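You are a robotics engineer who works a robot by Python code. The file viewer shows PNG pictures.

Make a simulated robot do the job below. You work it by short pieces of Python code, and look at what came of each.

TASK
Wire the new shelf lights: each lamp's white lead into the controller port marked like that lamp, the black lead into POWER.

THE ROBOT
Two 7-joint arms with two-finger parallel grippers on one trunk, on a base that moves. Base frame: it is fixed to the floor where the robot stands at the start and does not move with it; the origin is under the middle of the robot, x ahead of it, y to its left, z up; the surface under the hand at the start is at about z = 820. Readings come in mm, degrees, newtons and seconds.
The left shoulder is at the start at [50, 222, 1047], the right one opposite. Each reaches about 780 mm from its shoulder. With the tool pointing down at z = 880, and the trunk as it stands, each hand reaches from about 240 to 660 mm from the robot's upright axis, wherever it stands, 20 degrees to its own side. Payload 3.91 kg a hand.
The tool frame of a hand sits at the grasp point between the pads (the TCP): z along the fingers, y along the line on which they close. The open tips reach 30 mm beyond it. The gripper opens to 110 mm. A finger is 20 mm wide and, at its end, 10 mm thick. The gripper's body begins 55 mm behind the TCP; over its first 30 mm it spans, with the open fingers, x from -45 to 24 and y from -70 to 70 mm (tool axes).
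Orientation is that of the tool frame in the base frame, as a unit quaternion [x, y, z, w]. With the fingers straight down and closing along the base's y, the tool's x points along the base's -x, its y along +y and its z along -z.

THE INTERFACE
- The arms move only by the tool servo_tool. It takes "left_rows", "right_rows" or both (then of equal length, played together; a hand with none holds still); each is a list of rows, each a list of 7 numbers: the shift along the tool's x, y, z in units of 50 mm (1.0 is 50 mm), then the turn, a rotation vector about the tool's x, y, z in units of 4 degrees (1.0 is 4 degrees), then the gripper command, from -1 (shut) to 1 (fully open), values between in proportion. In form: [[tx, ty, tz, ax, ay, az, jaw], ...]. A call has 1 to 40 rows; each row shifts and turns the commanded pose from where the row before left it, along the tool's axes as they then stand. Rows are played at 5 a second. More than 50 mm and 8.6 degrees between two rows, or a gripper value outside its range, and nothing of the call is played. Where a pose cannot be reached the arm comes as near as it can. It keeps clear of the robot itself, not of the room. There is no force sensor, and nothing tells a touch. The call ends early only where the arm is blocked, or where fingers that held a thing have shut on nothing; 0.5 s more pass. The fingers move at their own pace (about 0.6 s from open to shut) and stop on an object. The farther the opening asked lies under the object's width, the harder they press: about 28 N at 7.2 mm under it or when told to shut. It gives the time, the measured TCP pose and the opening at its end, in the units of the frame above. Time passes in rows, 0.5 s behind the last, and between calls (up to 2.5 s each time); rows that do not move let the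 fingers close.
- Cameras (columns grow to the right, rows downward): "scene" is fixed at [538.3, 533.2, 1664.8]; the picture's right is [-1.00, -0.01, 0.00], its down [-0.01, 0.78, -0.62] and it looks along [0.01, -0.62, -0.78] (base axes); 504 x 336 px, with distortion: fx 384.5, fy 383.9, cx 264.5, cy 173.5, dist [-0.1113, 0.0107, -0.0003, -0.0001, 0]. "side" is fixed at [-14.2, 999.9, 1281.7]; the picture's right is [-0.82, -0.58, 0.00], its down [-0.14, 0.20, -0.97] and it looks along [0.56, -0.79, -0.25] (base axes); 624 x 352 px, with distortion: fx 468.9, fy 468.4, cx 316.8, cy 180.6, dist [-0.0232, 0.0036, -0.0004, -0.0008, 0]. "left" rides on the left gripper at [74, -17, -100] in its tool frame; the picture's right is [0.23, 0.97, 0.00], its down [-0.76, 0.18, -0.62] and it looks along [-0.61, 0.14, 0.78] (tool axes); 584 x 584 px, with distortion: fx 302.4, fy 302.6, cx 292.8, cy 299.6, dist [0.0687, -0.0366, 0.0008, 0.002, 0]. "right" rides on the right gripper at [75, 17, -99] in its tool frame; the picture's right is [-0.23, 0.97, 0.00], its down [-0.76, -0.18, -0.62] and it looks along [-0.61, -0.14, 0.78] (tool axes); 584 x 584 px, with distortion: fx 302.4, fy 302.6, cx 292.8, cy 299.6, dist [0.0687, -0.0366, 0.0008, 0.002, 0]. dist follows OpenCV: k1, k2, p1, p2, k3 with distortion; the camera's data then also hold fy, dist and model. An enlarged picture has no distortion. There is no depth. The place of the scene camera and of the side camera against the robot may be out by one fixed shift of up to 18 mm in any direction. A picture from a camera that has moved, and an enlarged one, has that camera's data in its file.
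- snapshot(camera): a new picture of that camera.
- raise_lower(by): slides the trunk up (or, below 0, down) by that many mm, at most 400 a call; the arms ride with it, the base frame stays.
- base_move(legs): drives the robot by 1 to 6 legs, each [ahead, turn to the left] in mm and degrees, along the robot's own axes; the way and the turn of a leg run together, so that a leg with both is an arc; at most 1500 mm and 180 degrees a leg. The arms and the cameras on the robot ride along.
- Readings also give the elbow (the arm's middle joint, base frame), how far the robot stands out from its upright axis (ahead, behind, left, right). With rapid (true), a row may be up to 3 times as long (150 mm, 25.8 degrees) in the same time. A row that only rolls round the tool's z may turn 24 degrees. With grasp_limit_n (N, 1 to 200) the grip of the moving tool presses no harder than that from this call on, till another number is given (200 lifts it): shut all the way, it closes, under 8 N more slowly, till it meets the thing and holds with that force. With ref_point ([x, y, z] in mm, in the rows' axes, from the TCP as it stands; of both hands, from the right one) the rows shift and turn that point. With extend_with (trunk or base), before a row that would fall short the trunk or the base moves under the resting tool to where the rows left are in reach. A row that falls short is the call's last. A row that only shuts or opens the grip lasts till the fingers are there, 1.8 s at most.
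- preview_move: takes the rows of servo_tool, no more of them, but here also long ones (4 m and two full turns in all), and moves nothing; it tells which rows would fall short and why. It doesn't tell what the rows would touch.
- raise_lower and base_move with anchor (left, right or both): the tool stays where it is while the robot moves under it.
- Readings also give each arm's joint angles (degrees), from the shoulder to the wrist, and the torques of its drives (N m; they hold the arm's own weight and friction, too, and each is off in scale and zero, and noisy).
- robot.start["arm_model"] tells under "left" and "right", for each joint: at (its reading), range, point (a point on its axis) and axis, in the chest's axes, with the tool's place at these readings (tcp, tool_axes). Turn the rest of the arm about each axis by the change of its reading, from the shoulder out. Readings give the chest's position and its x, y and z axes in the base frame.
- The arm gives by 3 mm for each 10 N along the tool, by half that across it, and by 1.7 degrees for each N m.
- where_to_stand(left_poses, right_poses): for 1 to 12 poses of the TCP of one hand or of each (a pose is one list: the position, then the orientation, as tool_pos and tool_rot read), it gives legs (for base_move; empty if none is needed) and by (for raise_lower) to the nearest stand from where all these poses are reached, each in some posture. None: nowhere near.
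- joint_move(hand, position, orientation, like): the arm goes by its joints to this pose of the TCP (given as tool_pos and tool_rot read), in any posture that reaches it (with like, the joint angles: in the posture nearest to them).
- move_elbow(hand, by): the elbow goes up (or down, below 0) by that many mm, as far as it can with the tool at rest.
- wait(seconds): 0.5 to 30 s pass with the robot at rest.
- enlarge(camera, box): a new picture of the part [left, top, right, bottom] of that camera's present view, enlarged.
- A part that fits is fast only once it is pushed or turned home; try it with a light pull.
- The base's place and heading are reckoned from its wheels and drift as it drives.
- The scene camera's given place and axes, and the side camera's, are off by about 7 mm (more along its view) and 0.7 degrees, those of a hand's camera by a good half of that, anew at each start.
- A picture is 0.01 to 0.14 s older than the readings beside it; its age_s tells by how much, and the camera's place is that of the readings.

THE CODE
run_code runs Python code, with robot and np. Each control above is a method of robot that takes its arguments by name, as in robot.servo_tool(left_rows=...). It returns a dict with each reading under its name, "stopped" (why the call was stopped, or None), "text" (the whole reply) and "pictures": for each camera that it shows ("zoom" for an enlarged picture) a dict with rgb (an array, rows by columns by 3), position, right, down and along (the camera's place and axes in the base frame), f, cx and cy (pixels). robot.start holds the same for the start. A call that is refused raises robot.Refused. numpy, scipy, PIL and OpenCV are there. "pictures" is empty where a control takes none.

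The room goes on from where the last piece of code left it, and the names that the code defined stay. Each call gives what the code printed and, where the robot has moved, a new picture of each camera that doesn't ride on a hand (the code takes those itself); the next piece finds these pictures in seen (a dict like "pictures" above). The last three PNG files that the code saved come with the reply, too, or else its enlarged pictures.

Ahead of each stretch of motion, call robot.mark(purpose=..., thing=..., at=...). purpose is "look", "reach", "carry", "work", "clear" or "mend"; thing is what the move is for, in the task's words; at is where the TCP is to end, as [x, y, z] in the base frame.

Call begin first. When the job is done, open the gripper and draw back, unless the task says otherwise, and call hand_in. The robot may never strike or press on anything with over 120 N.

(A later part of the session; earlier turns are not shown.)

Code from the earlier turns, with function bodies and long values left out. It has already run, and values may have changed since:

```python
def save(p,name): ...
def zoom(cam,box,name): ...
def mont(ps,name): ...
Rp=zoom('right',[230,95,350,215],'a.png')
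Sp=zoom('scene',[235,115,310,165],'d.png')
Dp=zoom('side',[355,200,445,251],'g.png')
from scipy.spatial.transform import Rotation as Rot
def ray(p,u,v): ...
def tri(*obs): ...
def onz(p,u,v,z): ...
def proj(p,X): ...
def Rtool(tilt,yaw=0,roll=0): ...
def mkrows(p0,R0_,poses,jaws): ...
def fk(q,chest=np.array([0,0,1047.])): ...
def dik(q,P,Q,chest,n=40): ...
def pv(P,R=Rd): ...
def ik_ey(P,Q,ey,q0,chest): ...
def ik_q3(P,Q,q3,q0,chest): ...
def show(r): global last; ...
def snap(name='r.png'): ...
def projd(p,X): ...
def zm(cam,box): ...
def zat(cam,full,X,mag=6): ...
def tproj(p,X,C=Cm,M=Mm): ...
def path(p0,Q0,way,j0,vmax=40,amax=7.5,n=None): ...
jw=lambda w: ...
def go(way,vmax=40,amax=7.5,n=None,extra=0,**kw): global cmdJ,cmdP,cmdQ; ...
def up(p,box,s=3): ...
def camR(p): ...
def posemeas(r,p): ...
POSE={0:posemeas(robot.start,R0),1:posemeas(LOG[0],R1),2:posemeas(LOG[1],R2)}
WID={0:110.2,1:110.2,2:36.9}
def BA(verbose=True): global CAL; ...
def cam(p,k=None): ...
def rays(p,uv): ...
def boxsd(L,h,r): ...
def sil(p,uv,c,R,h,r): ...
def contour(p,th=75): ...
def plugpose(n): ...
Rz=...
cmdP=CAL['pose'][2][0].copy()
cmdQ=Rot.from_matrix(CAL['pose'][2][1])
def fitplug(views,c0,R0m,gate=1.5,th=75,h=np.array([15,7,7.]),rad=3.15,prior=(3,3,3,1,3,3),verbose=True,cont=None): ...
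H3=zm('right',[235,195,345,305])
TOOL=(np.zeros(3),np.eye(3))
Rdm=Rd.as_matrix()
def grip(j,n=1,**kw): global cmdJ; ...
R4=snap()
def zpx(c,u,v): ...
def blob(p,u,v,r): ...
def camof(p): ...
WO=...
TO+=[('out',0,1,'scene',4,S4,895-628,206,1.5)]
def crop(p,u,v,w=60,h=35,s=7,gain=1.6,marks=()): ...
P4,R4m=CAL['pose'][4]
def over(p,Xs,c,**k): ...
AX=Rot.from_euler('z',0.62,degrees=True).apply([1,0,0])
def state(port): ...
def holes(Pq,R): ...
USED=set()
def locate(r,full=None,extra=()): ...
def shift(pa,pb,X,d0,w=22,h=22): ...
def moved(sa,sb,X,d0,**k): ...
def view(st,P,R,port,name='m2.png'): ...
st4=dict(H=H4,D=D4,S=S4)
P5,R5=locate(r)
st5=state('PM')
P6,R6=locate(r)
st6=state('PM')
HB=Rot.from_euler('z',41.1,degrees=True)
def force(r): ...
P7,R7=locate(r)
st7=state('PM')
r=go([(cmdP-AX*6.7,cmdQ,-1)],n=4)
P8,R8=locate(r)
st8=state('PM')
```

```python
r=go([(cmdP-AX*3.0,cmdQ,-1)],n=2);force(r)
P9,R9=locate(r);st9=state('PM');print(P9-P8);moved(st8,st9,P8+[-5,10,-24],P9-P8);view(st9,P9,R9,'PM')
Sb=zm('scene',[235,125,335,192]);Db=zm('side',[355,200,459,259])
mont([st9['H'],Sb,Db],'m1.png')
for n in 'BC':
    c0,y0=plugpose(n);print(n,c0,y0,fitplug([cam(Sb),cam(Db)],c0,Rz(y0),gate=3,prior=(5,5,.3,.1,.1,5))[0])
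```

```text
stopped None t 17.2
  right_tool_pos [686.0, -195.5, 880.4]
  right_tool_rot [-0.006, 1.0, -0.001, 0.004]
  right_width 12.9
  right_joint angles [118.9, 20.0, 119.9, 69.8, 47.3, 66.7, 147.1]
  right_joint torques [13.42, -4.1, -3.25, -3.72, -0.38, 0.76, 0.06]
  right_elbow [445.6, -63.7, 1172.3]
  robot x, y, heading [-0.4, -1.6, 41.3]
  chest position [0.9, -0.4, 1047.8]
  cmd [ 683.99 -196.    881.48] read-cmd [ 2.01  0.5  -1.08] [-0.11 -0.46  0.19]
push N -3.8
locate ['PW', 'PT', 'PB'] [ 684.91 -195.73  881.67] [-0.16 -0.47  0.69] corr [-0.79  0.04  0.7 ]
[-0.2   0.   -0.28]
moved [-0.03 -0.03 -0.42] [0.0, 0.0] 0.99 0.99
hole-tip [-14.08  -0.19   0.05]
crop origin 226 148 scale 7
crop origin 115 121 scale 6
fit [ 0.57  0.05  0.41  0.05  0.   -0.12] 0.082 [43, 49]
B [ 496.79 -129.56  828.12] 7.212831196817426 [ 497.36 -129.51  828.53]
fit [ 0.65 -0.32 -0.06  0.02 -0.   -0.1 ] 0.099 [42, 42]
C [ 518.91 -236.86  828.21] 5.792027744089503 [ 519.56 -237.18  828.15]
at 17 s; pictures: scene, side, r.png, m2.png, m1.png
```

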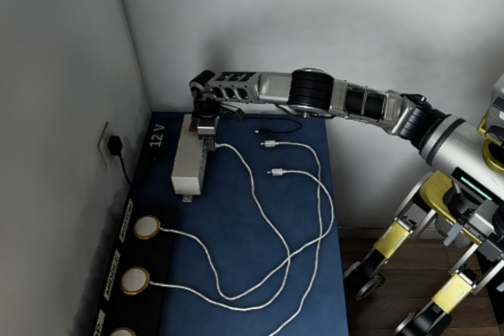

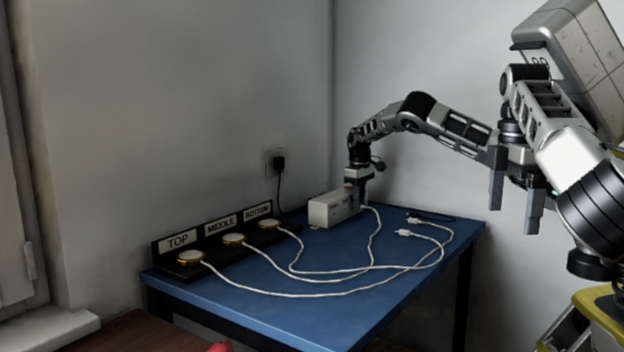

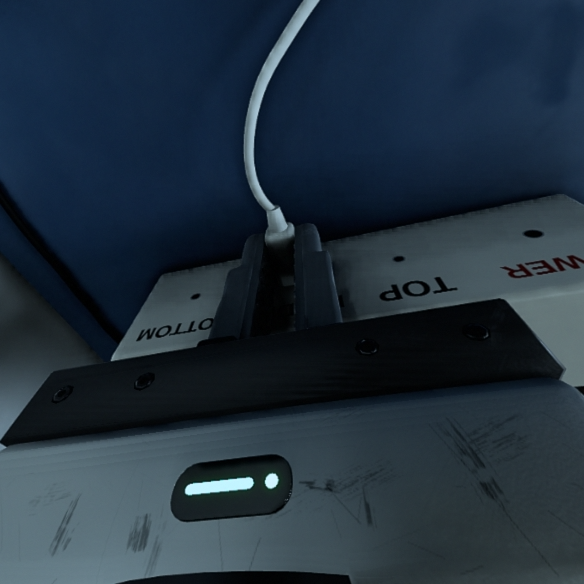

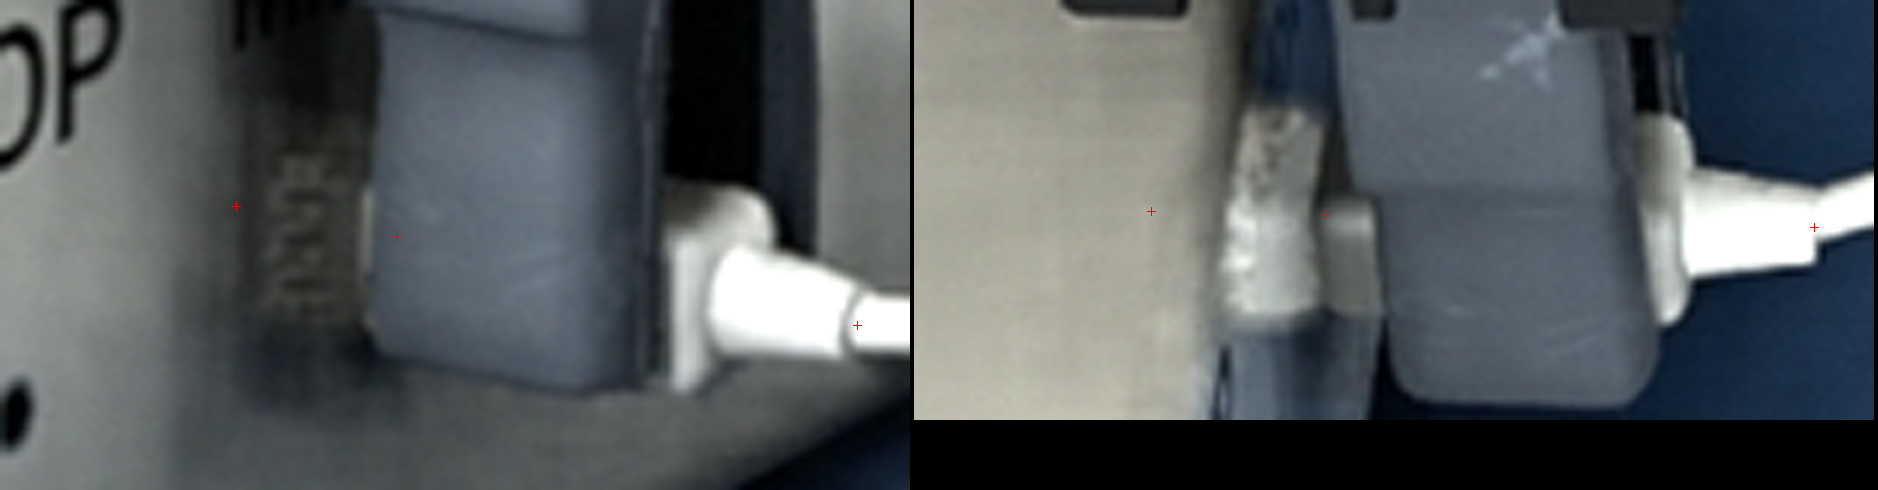

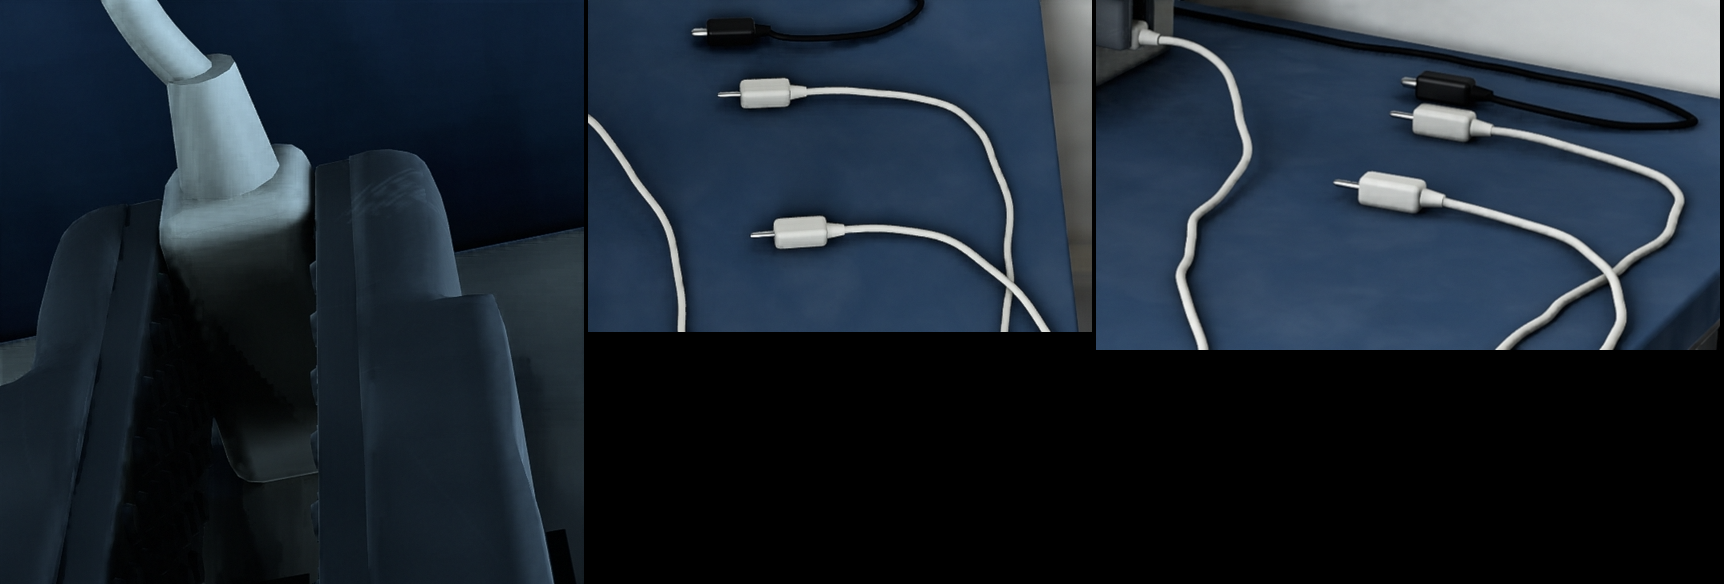

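```python
USED.add('PM')
robot.mark(purpose='clear',thing="MIDDLE lamp's white lead",at=[676,-196,906])
grip(jw(30))
r=go([([676,-196,906],cmdQ,jw(30))],n=3)
robot.mark(purpose='reach',thing="BOTTOM lamp's white lead",at=[495.5,-129.8,853])
Qb=Rtool(0,6.9)
r=go([([590,-168,910],Rtool(0,4),jw(30)),([503,-132,885],Qb,jw(30)),([496,-129.8,853.3],Qb,jw(30))],vmax=30)
Rb=snap();Hb=zm('right',[235,195,345,305])
c,Rr,pts=fitplug([cam(Hb,TOOL)],np.array([-1.5,0,24.5]),Rdm,gate=2.5,prior=(3,3,1,.2,.2,1));print(c)
cA,RrA,pts=fitplug([cam(H3,TOOL)],np.array([-1.5,0,24.5]),Rdm,gate=2.5,prior=(3,3,1,.2,.2,1));print(cA)
POSE[10]=posemeas(r,Rb);WID[10]=r['right_width'];print(POSE[10][0])
st=state('PM');mont([Hb,st['D'],st['S']],'m1.png')
```

```text
grip 30.1 None 17.8
stopped None t 18.9
  right_tool_pos [673.0, -195.4, 907.2]
  right_tool_rot [-0.006, 1.0, -0.001, 0.001]
  right_width 30.1
  right_joint angles [122.2, 17.7, 117.4, 72.6, 46.5, 68.8, 146.3]
  right_joint torques [11.81, -3.59, -2.66, -4.83, -0.1, 0.07, 0.11]
  right_elbow [435.7, -59.8, 1188.2]
  robot x, y, heading [-0.5, -1.6, 41.3]
  chest position [0.3, -0.3, 1047.9]
  cmd [ 676. -196.  906.] read-cmd [-3.   0.6  1.2] [-0.11 -0.12  0.19]
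stopped None t 21.8
  right_tool_pos [495.5, -130.6, 854.0]
  right_tool_rot [-0.06, 0.998, -0.001, 0.004]
  right_width 30.1
  right_joint angles [135.0, -3.4, 129.0, 124.1, 58.9, 42.1, 123.7]
  right_joint torques [9.56, -1.69, -1.87, -3.55, -0.07, 0.07, 0.16]
  right_elbow [349.6, 13.8, 1249.1]
  robot x, y, heading [-0.5, -1.6, 41.3]
  chest position [0.3, -0.3, 1048.0]
  cmd [ 496.  -129.8  853.3] read-cmd [-0.5 -0.8  0.7] [-0.09 -0.46 -0.02]
fit [-1.42  0.71  2.11 -0.03  0.01  0.47] 0.046 [192]
[-2.92  0.71 26.61]
fit [-0.7   0.25  0.46 -0.42 -0.03 -0.08] 0.042 [173]
[-2.2   0.25 24.96]
[ 495.28 -131.42  853.7 ]
at 22 s; pictures: scene, side, r.png, m1.png
```

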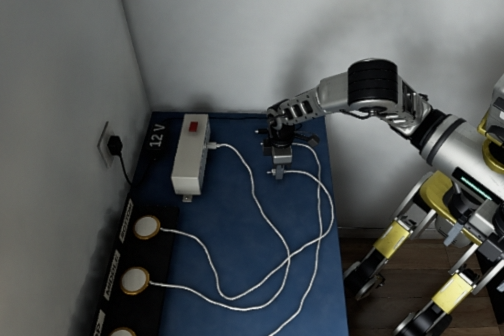

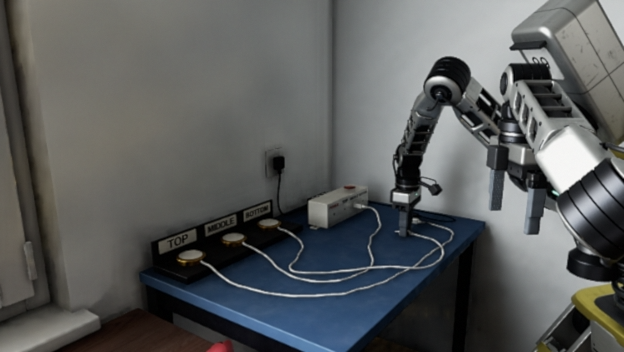

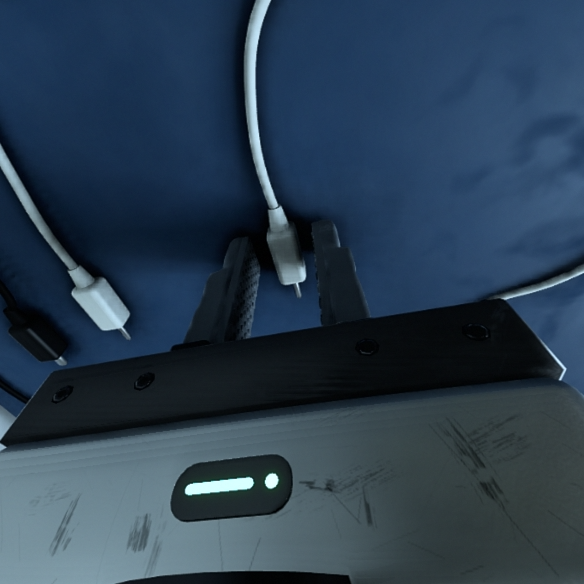

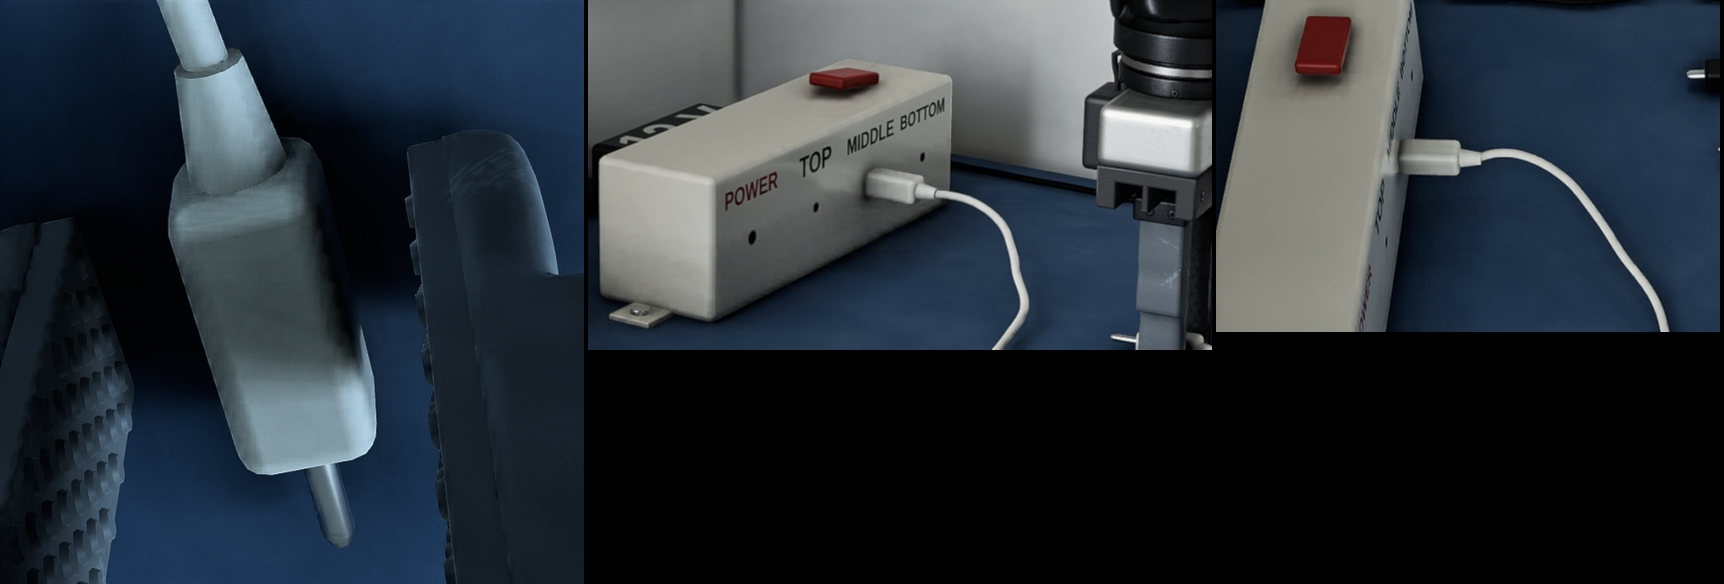

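```python
HbC=zpx('right',99,303);HbK=zpx('right',35,335)
WO+=[('Btip','hand',10,Hb,341,544,3),('Bend','hand',10,Hb,208,63,3)]
TO+=[('pad',1,-1,'hand',10,Hb,70,218,2),('pad',1,1,'hand',10,Hb,408,146,2)]
BA(False)
Pg,Rg=CAL['pose'][10];tipT=Rg.T@(CAL['X']['Btip']-Pg);endT=Rg.T@(CAL['X']['Bend']-Pg);print('in tool',tipT,endT,Pg)
tipT[1]=0;endT[1]=0
r=grip(-1);assert 10<r['right_width']<15
Hg=zm('right',[235,195,345,305])
Qp=Rtool(-0.1,0.45)
tgt=CAL['X']['PB']-AX*8-Qp.apply(tipT);print(tgt)
robot.mark(purpose='carry',thing="BOTTOM lamp's white lead",at=[float(v) for v in tgt])
r=go([([506,-132,878],Rtool(0,6),-1),([580,-175,897],Rtool(0,3),-1),([632,-243,888],Qp,-1),(tgt,Qp,-1)],vmax=26)
Pa,Ra=locate(r);sa=state('PB');view(sa,Pa,Ra,'PB');force(r)
mont([HbC,HbK,Hg,sa['H']],'m1.png')
```

```text
in tool [-30.68   1.11  25.3 ] [23.09  0.9  25.02] [ 494.96 -130.93  853.38]
grip 12.9 None 22.3
[ 663.78 -250.95  882.9 ]
stopped None t 25.5
  right_tool_pos [662.3, -250.0, 884.2]
  right_tool_rot [-0.006, 1.0, -0.003, 0.001]
  right_width 12.8
  right_joint angles [122.1, 24.0, 116.3, 73.8, 46.5, 65.5, 139.6]
  right_joint torques [11.1, -4.19, -2.68, -4.36, -0.05, -0.05, 0.11]
  right_elbow [445.9, -88.0, 1179.3]
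  robot x, y, heading [-0.5, -1.6, 41.3]
  chest position [0.3, -0.3, 1047.7]
  cmd [ 663.78 -250.95  882.9 ] read-cmd [-1.48  0.95  1.3 ] [-0.34 -0.22  0.24]
locate ['PT'] [ 662.31 -249.68  884.45] [-0.31 -0.06  0.73] corr [-0.29  0.32 -0.03]
hole-tip [ 9.4  -1.2  -1.63]
crop origin 267 157 scale 7
crop origin 167 124 scale 6
push N 0.3
at 26 s; pictures: scene, side, r.png, m2.png
```

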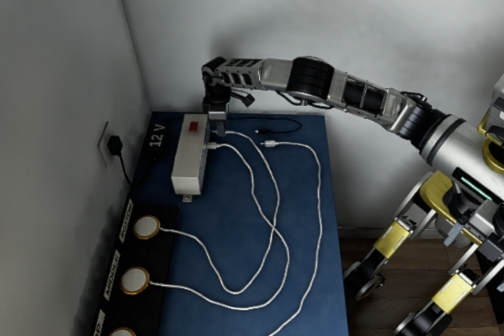

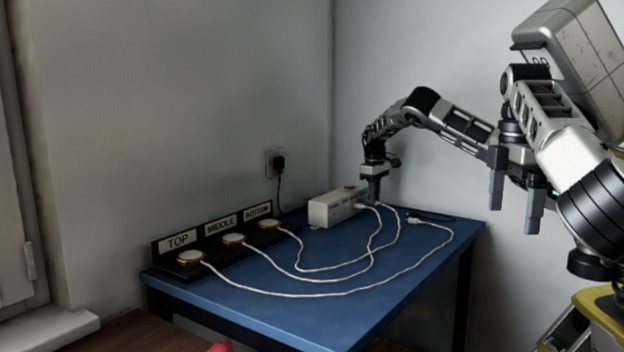

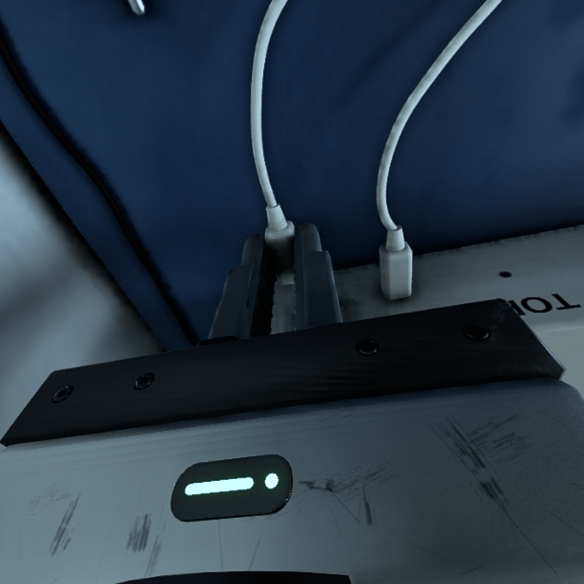

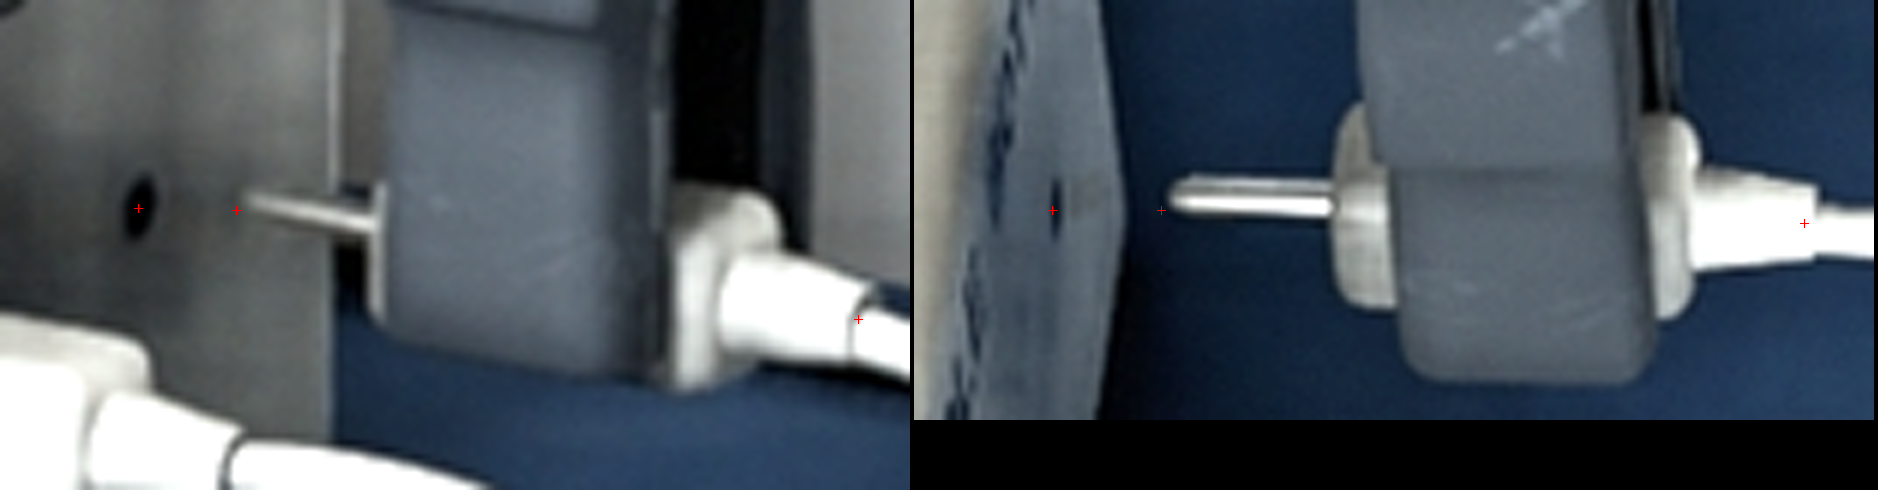

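```python
def uncrop(o,s,u,v): return o[0]+(u+.5)/s-.5,o[1]+(v+.5)/s-.5
def tri2(st,oD,oS,a,b): return tri((cam(st['D']),*uncrop(oD,7,*a)),(cam(st['S']),*uncrop(oS,6,b[0]-914,b[1])))
t,e=tri2(sa,(267,157),(167,124),(243,202),(1169,195));h,e2=tri2(sa,(267,157),(167,124),(140,207),(1056,209));print(t,e,h,e2,h-t)
dm=moved(st4,sa,P4+[-5,10,-24],Pa-P4);print('P by fingers',P4+dm,Pa)
HA=zpx('right',396,265)
cA,RA,_=fitplug([cam(HA,(Pa,Ra))],CAL['X']['PM']-AX*15,Rz(.62),gate=2,prior=(2,2,2,2,.5,.5));print('plugged A seen at',cA,'expected',CAL['X']['PM']-AX*15)
mont([Hg,sa['H'],HA],'m1.png');mont([HbC,HbK],'m3.png')
```

```text
[ 692.62 -250.33  859.83] [0.3, 0.3] [ 702.15 -250.61  857.67] [0.1, 0.1] [ 9.53 -0.28 -2.15]
moved [  4.16 -52.82   1.27] [0.1, 0.1] 0.92 0.97
P by fingers [ 661.59 -249.21  883.61] [ 662.31 -249.68  884.45]
fit [-0.39  0.03  0.66 -0.33 -0.08  0.11] 0.02 [153]
plugged A seen at [ 686.39 -195.84  858.21] expected [ 686.79 -195.87  857.55]
at 26 s; pictures: m1.png, m3.png
```

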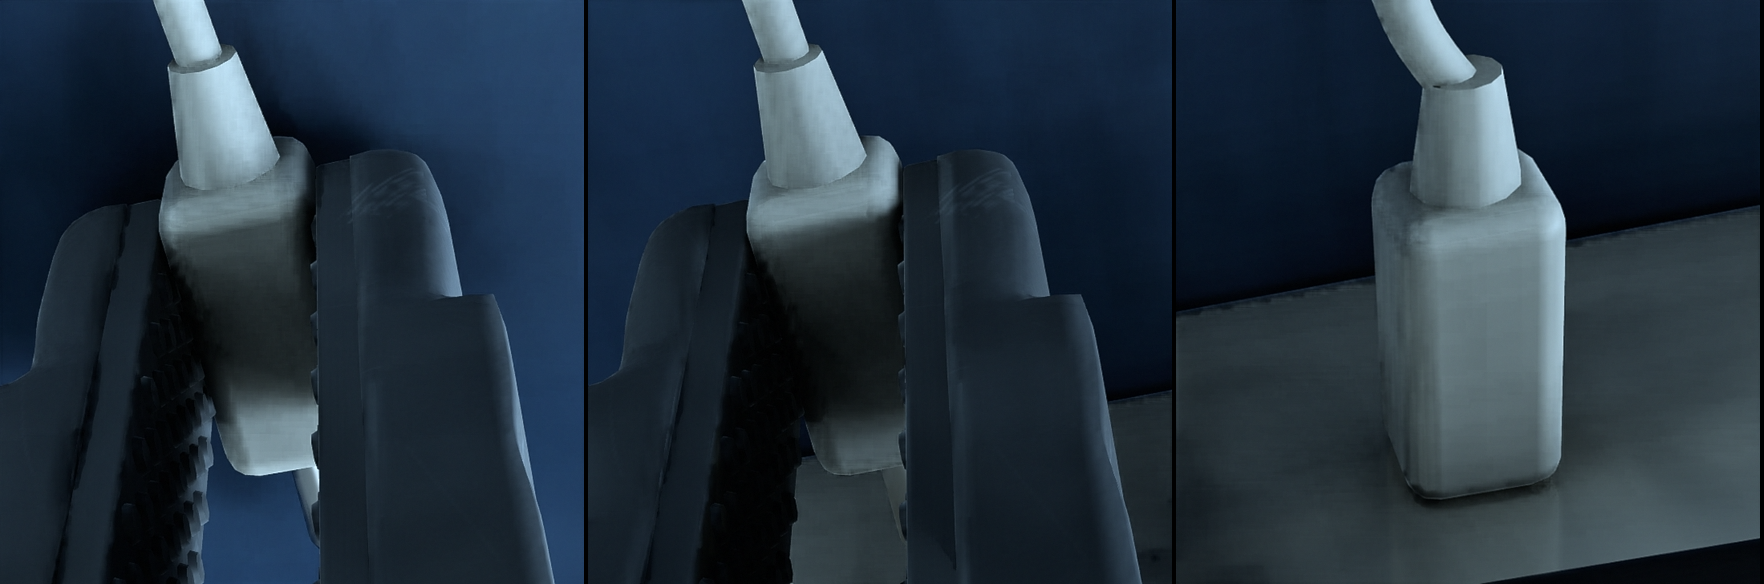

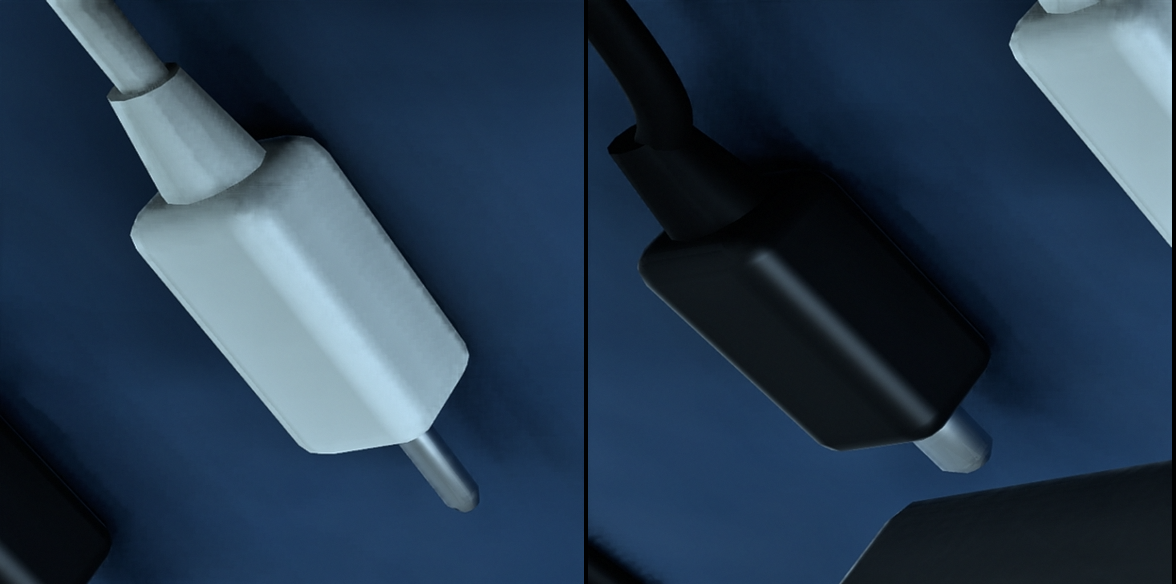

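```python
robot.mark(purpose='work',thing="BOTTOM lamp's white lead into the BOTTOM port",at=[686,-250.7,882.5])
def step(d,pitch=0,roll=0,yaw=0,n=4):
    Qn=Rot.from_rotvec([roll,pitch,yaw],degrees=True)*cmdQ
    return go([(cmdP+cmdQ.apply(tipT)+np.array(d)-Qn.apply(tipT),Qn,-1)],n=n)
r=step([8.3,-0.85,-2.2],pitch=0.6,roll=0.2)
Pb,Rb_=locate(r);sb=state('PB');view(sb,Pb,Rb_,'PB');force(r);print(Pb-Pa);moved(sa,sb,Pa+[-5,10,-24],Pb-Pa)
HA=zpx('right',396,255)
cA,RA,_=fitplug([cam(HA,(Pb,Rb_))],CAL['X']['PM']-AX*15,Rz(.62),gate=2,prior=(2,2,2,2,.5,.5));print('plugged A off',cA-(CAL['X']['PM']-AX*15))
```

```text
stopped None t 26.5
  right_tool_pos [671.1, -250.5, 883.8]
  right_tool_rot [-0.006, 1.0, 0.002, -0.004]
  right_width 12.8
  right_joint angles [120.9, 25.7, 116.6, 70.2, 46.4, 67.4, 140.8]
  right_joint torques [10.96, -3.92, -2.6, -4.79, -0.03, 0.06, 0.16]
  right_elbow [449.6, -94.0, 1174.3]
  robot x, y, heading [-0.5, -1.6, 41.3]
  chest position [0.3, -0.2, 1047.7]
  cmd [ 672.35 -251.89  881.02] read-cmd [-1.25  1.39  2.78] [ 0.03 -0.24  0.24]
locate ['PT'] [ 670.09 -250.45  882.74] [0.27 0.52 0.71] corr [-0.72  0.68 -0.1 ]
hole-tip [ 1.88 -0.67  0.38]
crop origin 255 158 scale 7
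crop origin 153 126 scale 6
push N -0.0
[ 7.78 -0.77 -1.71]
moved [ 7.5   0.   -1.06] [0.1, 0.1] 0.97 0.98
fit [ 0.51  0.4  -0.43  0.44 -0.37 -0.02] 0.015 [147]
plugged A off [ 0.51  0.4  -0.43]
at 27 s; pictures: scene, side, r.png, m2.png
```

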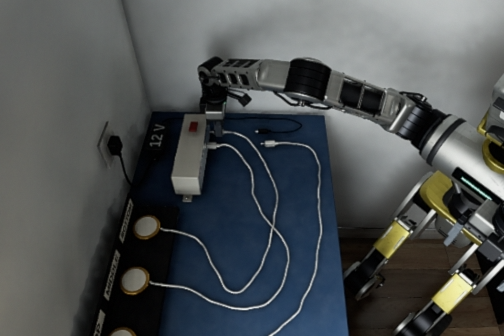

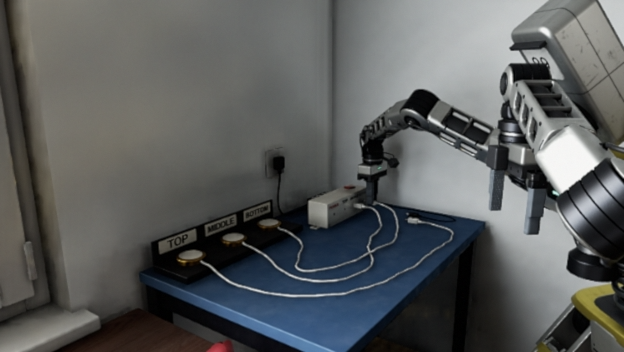

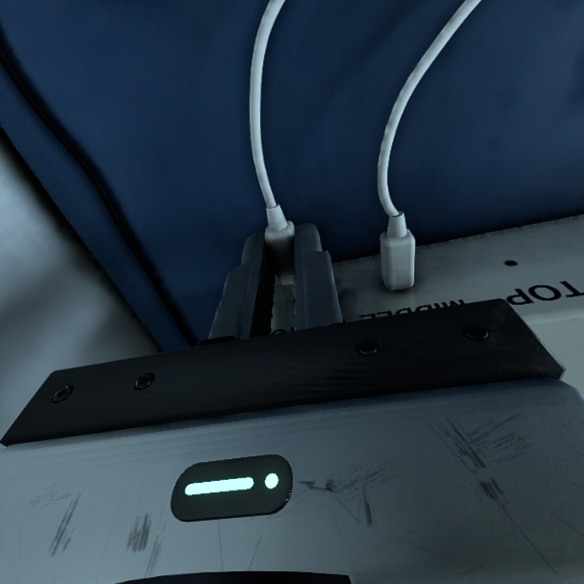

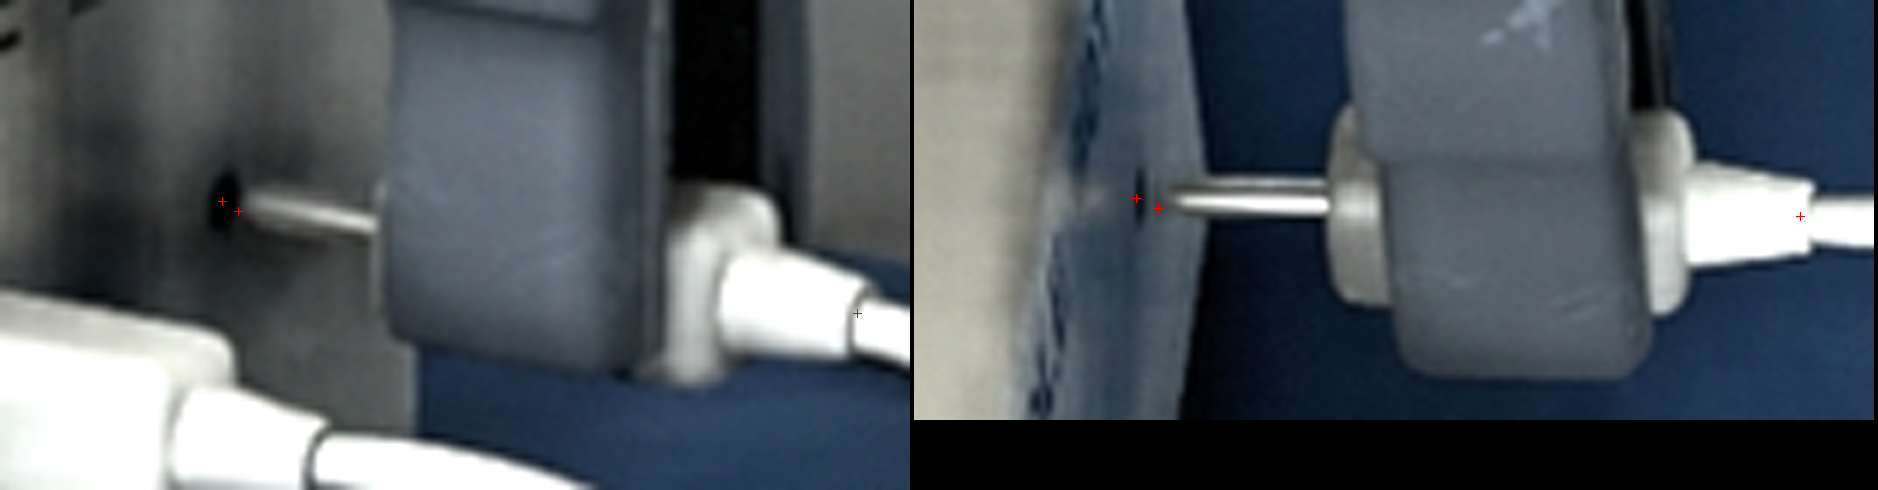

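```python
c=np.array([0,-.3,-.25])
r=go([(cmdP+AX*2.5+c,cmdQ,-1),(cmdP+AX*22+c,cmdQ,-1)],n=9);F=force(r)
Pc,Rc_=locate(r);sc=state('PB');view(sc,Pc,Rc_,'PB');print(Pc-Pb);moved(sb,sc,Pb+[-5,10,-24],Pc-Pb)
mont([sb['H'],sc['H']],'m1.png')
```

```text
stopped None t 28.4
  right_tool_pos [686.3, -249.8, 882.1]
  right_tool_rot [-0.006, 1.0, 0.004, -0.012]
  right_width 12.8
  right_joint angles [117.7, 28.8, 117.3, 61.8, 46.3, 71.6, 144.0]
  right_joint torques [12.33, -4.15, -3.14, -7.74, 0.85, -2.87, 0.2]
  right_elbow [457.4, -108.1, 1155.2]
  robot x, y, heading [-0.6, -1.5, 41.3]
  chest position [-0.8, 0.5, 1046.2]
  cmd [ 694.35 -251.95  880.77] read-cmd [-8.05  2.15  1.33] [0.26 0.68 0.24]
push N 13.8
locate ['PT'] [ 686.93 -250.82  882.45] [0.5  1.36 0.69] corr [-0.04  0.32  0.19]
hole-tip [-14.58  -0.4    1.11]
crop origin 229 154 scale 7
crop origin 120 126 scale 6
[16.84 -0.37 -0.29]
moved [16.08  0.29  1.11] [0.3, 0.3] 0.92 0.96
at 28 s; pictures: scene, side, r.png, m2.png, m1.png
```

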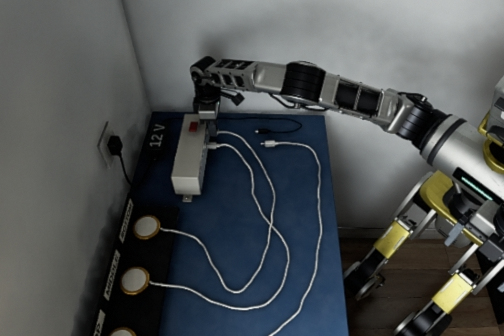

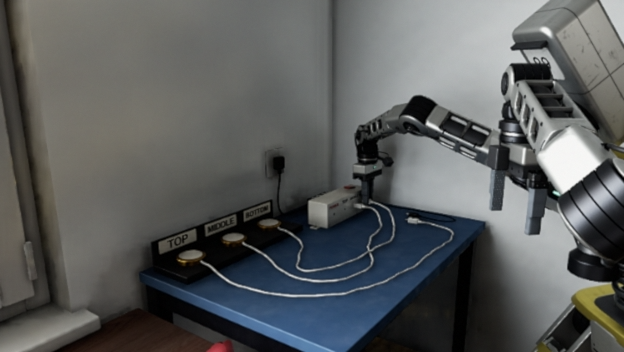

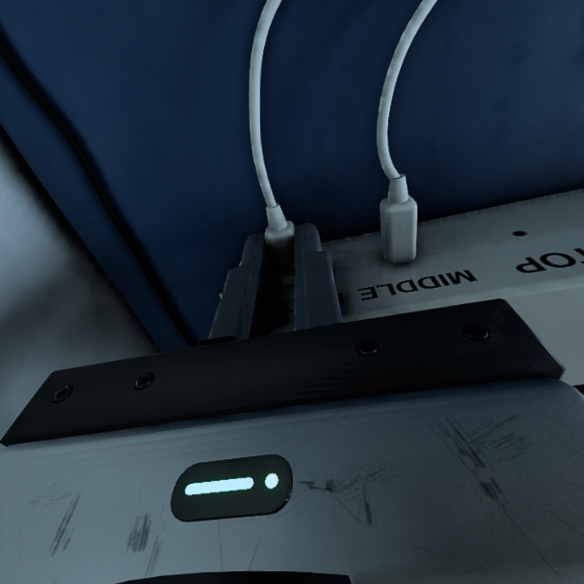

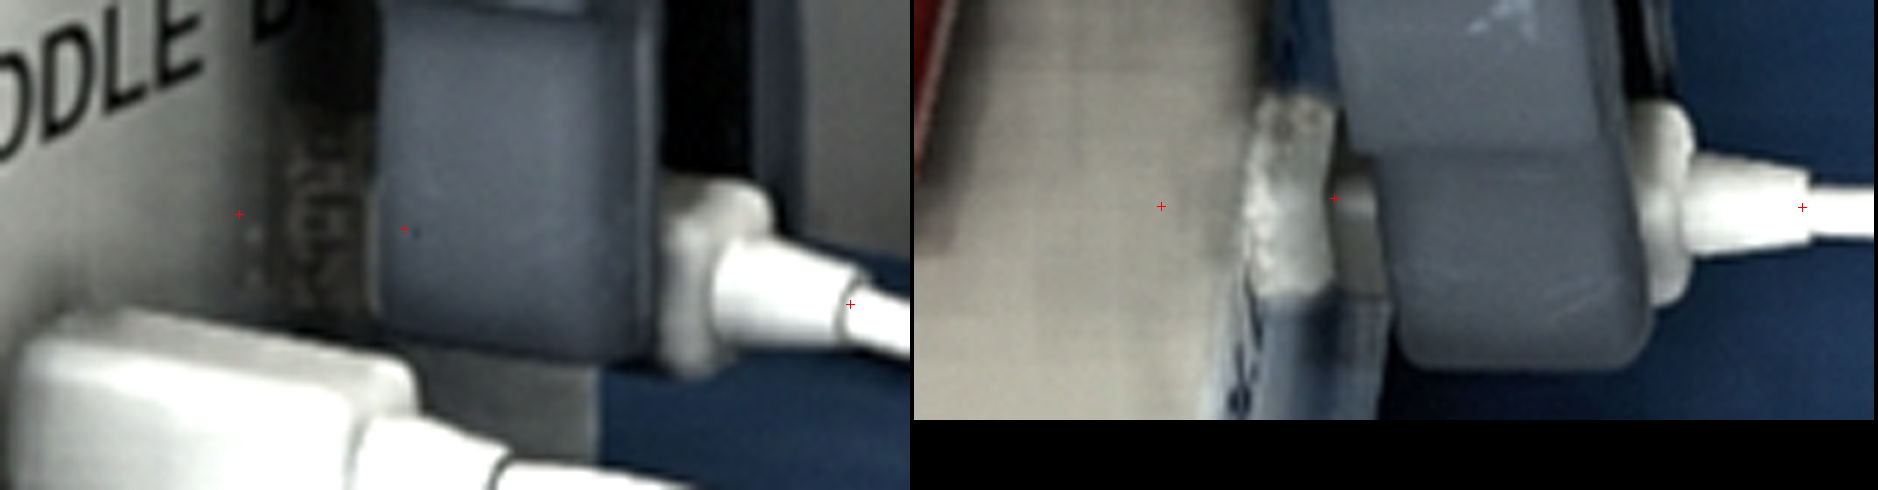

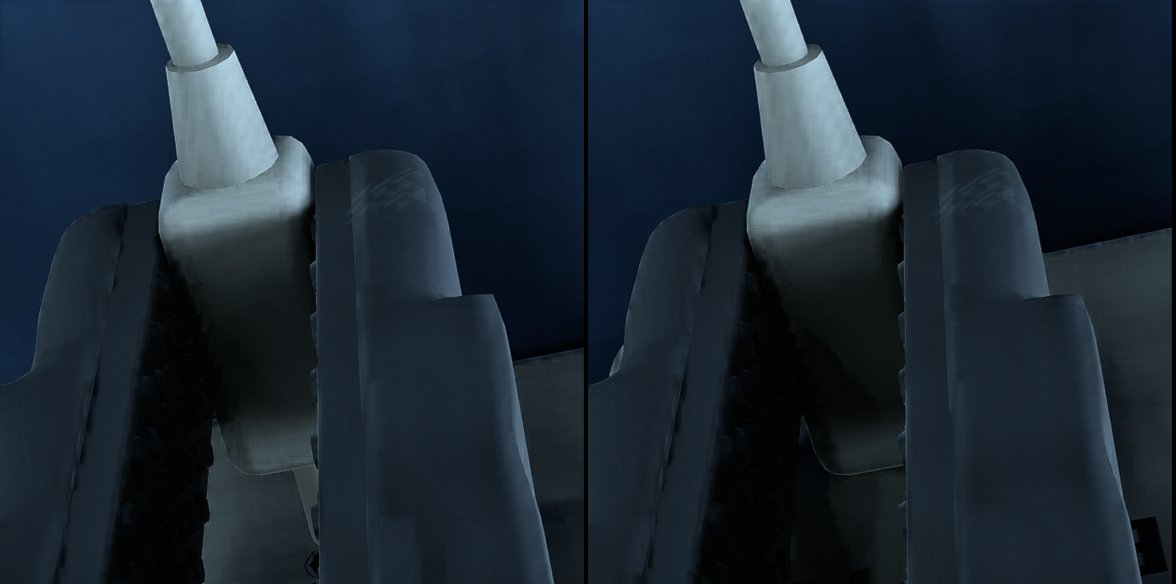

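```python
r=go([(cmdP-AX*9.2,cmdQ,-1)],n=5);F=force(r)
Pd,Rd_=locate(r);sd_=state('PB');view(sd_,Pd,Rd_,'PB');print(Pd-Pc);moved(sc,sd_,Pc+[-5,10,-24],Pd-Pc)
WO+=[('Ctip','hand',10,HbC,467,507,3),('Cend','hand',10,HbC,142,82,3),('Ktip','hand',10,HbK,386,462,5),('Kend','hand',10,HbK,61,136,5)]
BA(False)
Sb=zm('scene',[225,110,325,177]);Db=zm('side',[365,195,469,254])
mont([sd_['H'],Sb,Db],'m1.png')
c0,y0=plugpose('C');print(c0,y0,fitplug([cam(Sb),cam(Db)],c0,Rz(y0),gate=3,prior=(5,5,.3,.1,.1,5))[0])
print(fitplug([cam(HbC,10),cam(Rp,0),cam(Sp),cam(Dp)],c0,Rz(y0),gate=1.5,prior=(5,5,1,1,1,5))[0])
for n in ('Ktip','Kend'): print(n,CAL['X'][n])
```

```text
stopped None t 29.6
  right_tool_pos [686.9, -251.6, 880.5]
  right_tool_rot [-0.008, 1.0, 0.002, -0.002]
  right_width 12.8
  right_joint angles [118.7, 27.6, 116.9, 64.6, 46.9, 69.5, 142.8]
  right_joint torques [11.1, -4.04, -3.15, -3.29, -0.5, 0.66, 0.15]
  right_elbow [458.6, -99.6, 1162.5]
  robot x, y, heading [-0.3, -1.6, 41.3]
  chest position [-0.5, -0.8, 1046.2]
  cmd [ 685.15 -252.05  880.77] read-cmd [ 1.75  0.45 -0.27] [ 0.03 -0.47  0.47]
push N -3.7
locate ['PT'] [ 686.99 -250.24  881.25] [0.28 0.21 0.82] corr [0.06 0.71 0.52]
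hole-tip [-15.16  -0.95   1.7 ]
crop origin 228 156 scale 7
crop origin 119 127 scale 6
[ 0.06  0.58 -1.2 ]
moved [-0.31  0.19 -0.27] [0.1, 0.1] 0.98 0.99
fit [ 0.48  0.24  0.51  0.01 -0.   -0.27] 0.097 [42, 44]
[ 519.04 -237.04  828.31] 5.4851632761757365 [ 519.53 -236.81  828.82]
fit [ 0.16 -0.05 -0.15  0.82 -0.21  0.26] 0.038 [235, 88, 54, 42]
[ 519.2  -237.09  828.16]
Ktip [ 565.61 -286.24  828.22]
Kend [ 516.79 -289.18  829.36]
at 30 s; pictures: scene, side, r.png, m2.png, m1.png
```

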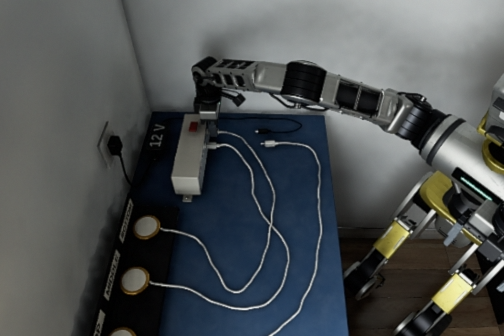

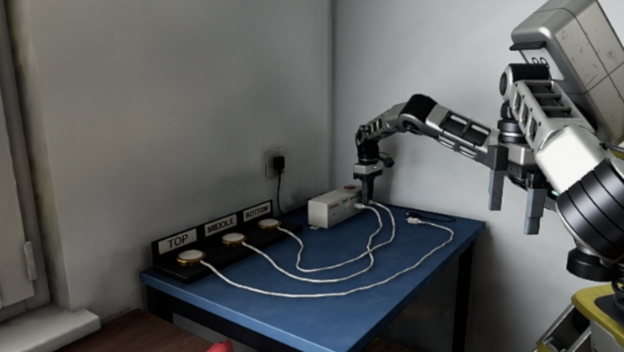

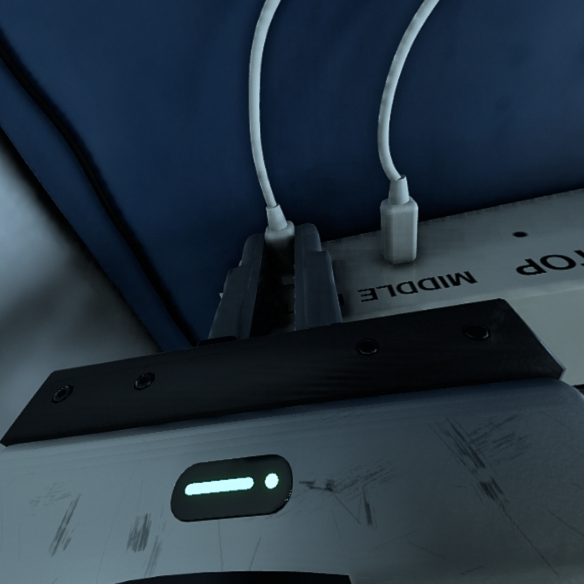

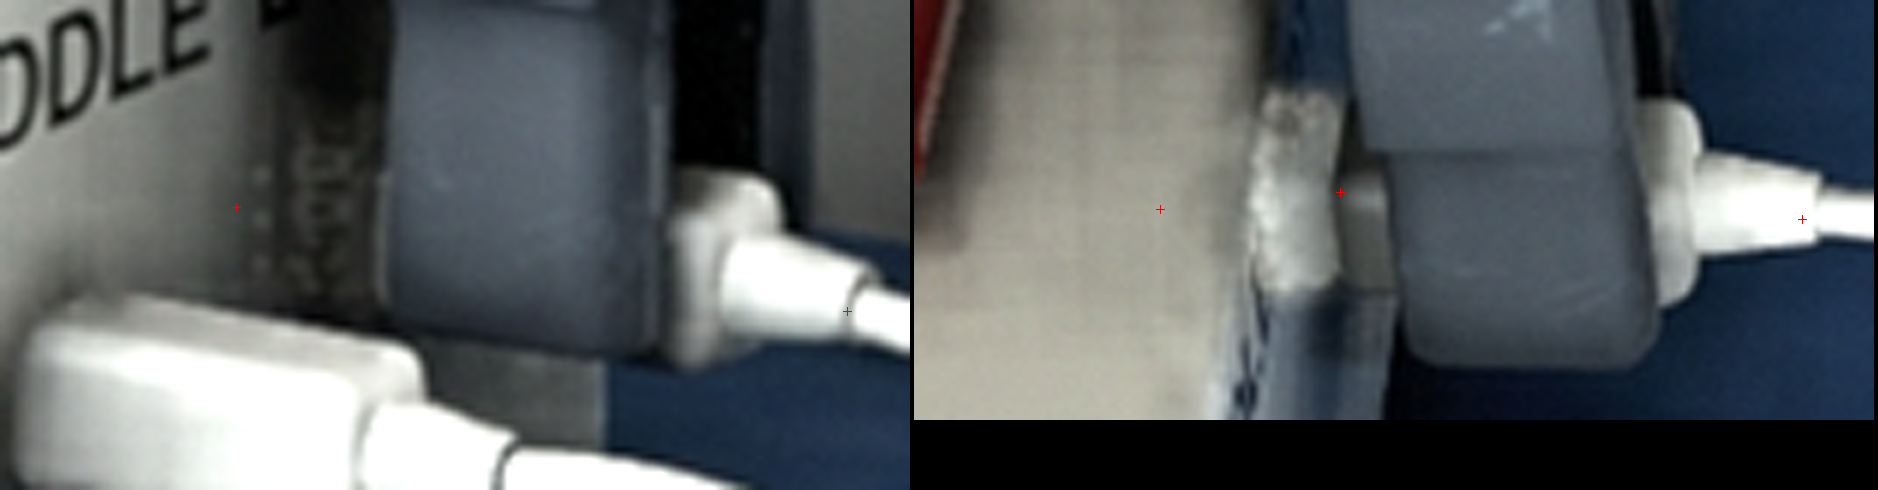

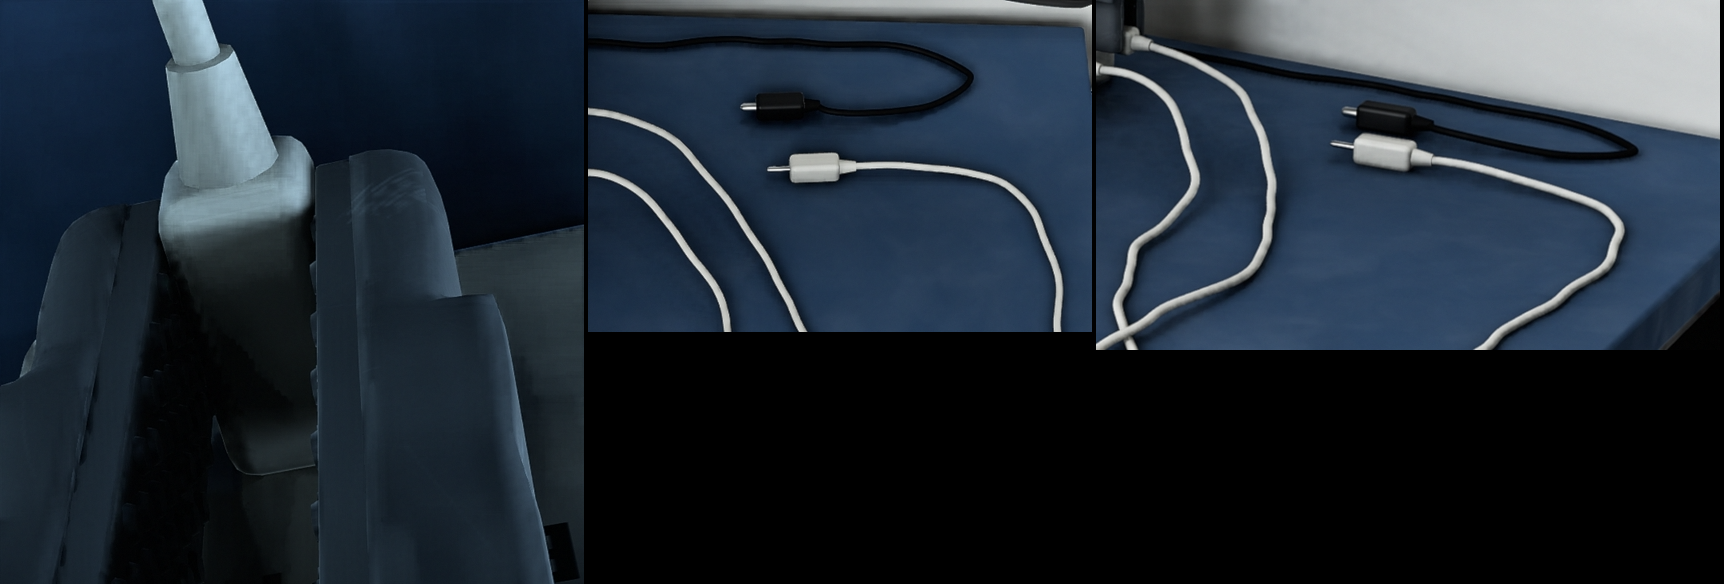

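```python
USED.add('PB')
robot.mark(purpose='clear',thing="BOTTOM lamp's white lead",at=[676,-252,906])
grip(jw(30))
r=go([([676,-252,906],cmdQ,jw(30))],n=3)
robot.mark(purpose='reach',thing="TOP lamp's white lead",at=[517.8,-237.2,852.8])
Qc=Rtool(-.35,5.6,.1)
r=go([([600,-246,908],Rtool(-.4,3),jw(30)),([525,-237.5,884],Qc,jw(30)),([518.5,-236.9,852.7],Qc,jw(30))],vmax=30)
Rcc=snap();Hc=zm('right',[235,195,345,305])
c,Rr,pts=fitplug([cam(Hc,TOOL)],np.array([-1.5,0,24.5]),Rdm,gate=2.5,prior=(3,3,1,.2,.2,1));print(c)
POSE[20]=posemeas(r,Rcc);WID[20]=r['right_width'];print(POSE[20][0])
HcK=zpx('right',*projd(cam(R4,POSE[20]),[541,-288,829]))
st=state('PM');mont([Hc,HcK,st['D']],'m1.png')
```

```text
grip 29.9 None 30.3
stopped None t 31.3
  right_tool_pos [673.7, -250.3, 908.1]
  right_tool_rot [-0.006, 1.0, 0.002, -0.005]
  right_width 29.9
  right_joint angles [123.0, 25.5, 114.9, 67.9, 44.5, 70.8, 142.3]
  right_joint torques [11.22, -4.33, -2.48, -4.48, -0.13, 0.0, 0.13]
  right_elbow [447.2, -96.9, 1182.4]
  robot x, y, heading [-0.5, -1.6, 41.3]
  chest position [0.3, -0.4, 1046.6]
  cmd [ 676. -252.  906.] read-cmd [-2.3  1.7  2.1] [ 0.03 -0.13  0.24]
stopped None t 33.6
  right_tool_pos [517.0, -237.4, 853.9]
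  right_tool_rot [-0.05, 0.999, 0.0, 0.0]
  right_width 29.9
  right_joint angles [135.6, 14.0, 117.6, 115.0, 51.7, 43.4, 115.1]
  right_joint torques [8.84, -4.39, -2.03, -3.52, -0.09, 0.0, 0.09]
  right_elbow [397.8, -63.9, 1241.9]
  robot x, y, heading [-0.5, -1.6, 41.3]
  chest position [0.3, -0.5, 1046.4]
  cmd [ 518.5 -236.9  852.7] read-cmd [-1.5 -0.5  1.2] [-0.06 -0.36  0.13]
fit [-0.17  0.02  0.8  -0.75 -0.02 -0.14] 0.033 [142]
[-1.67  0.02 25.3 ]
[ 517.57 -237.42  854.11]
at 34 s; pictures: scene, side, r.png, m1.png
```

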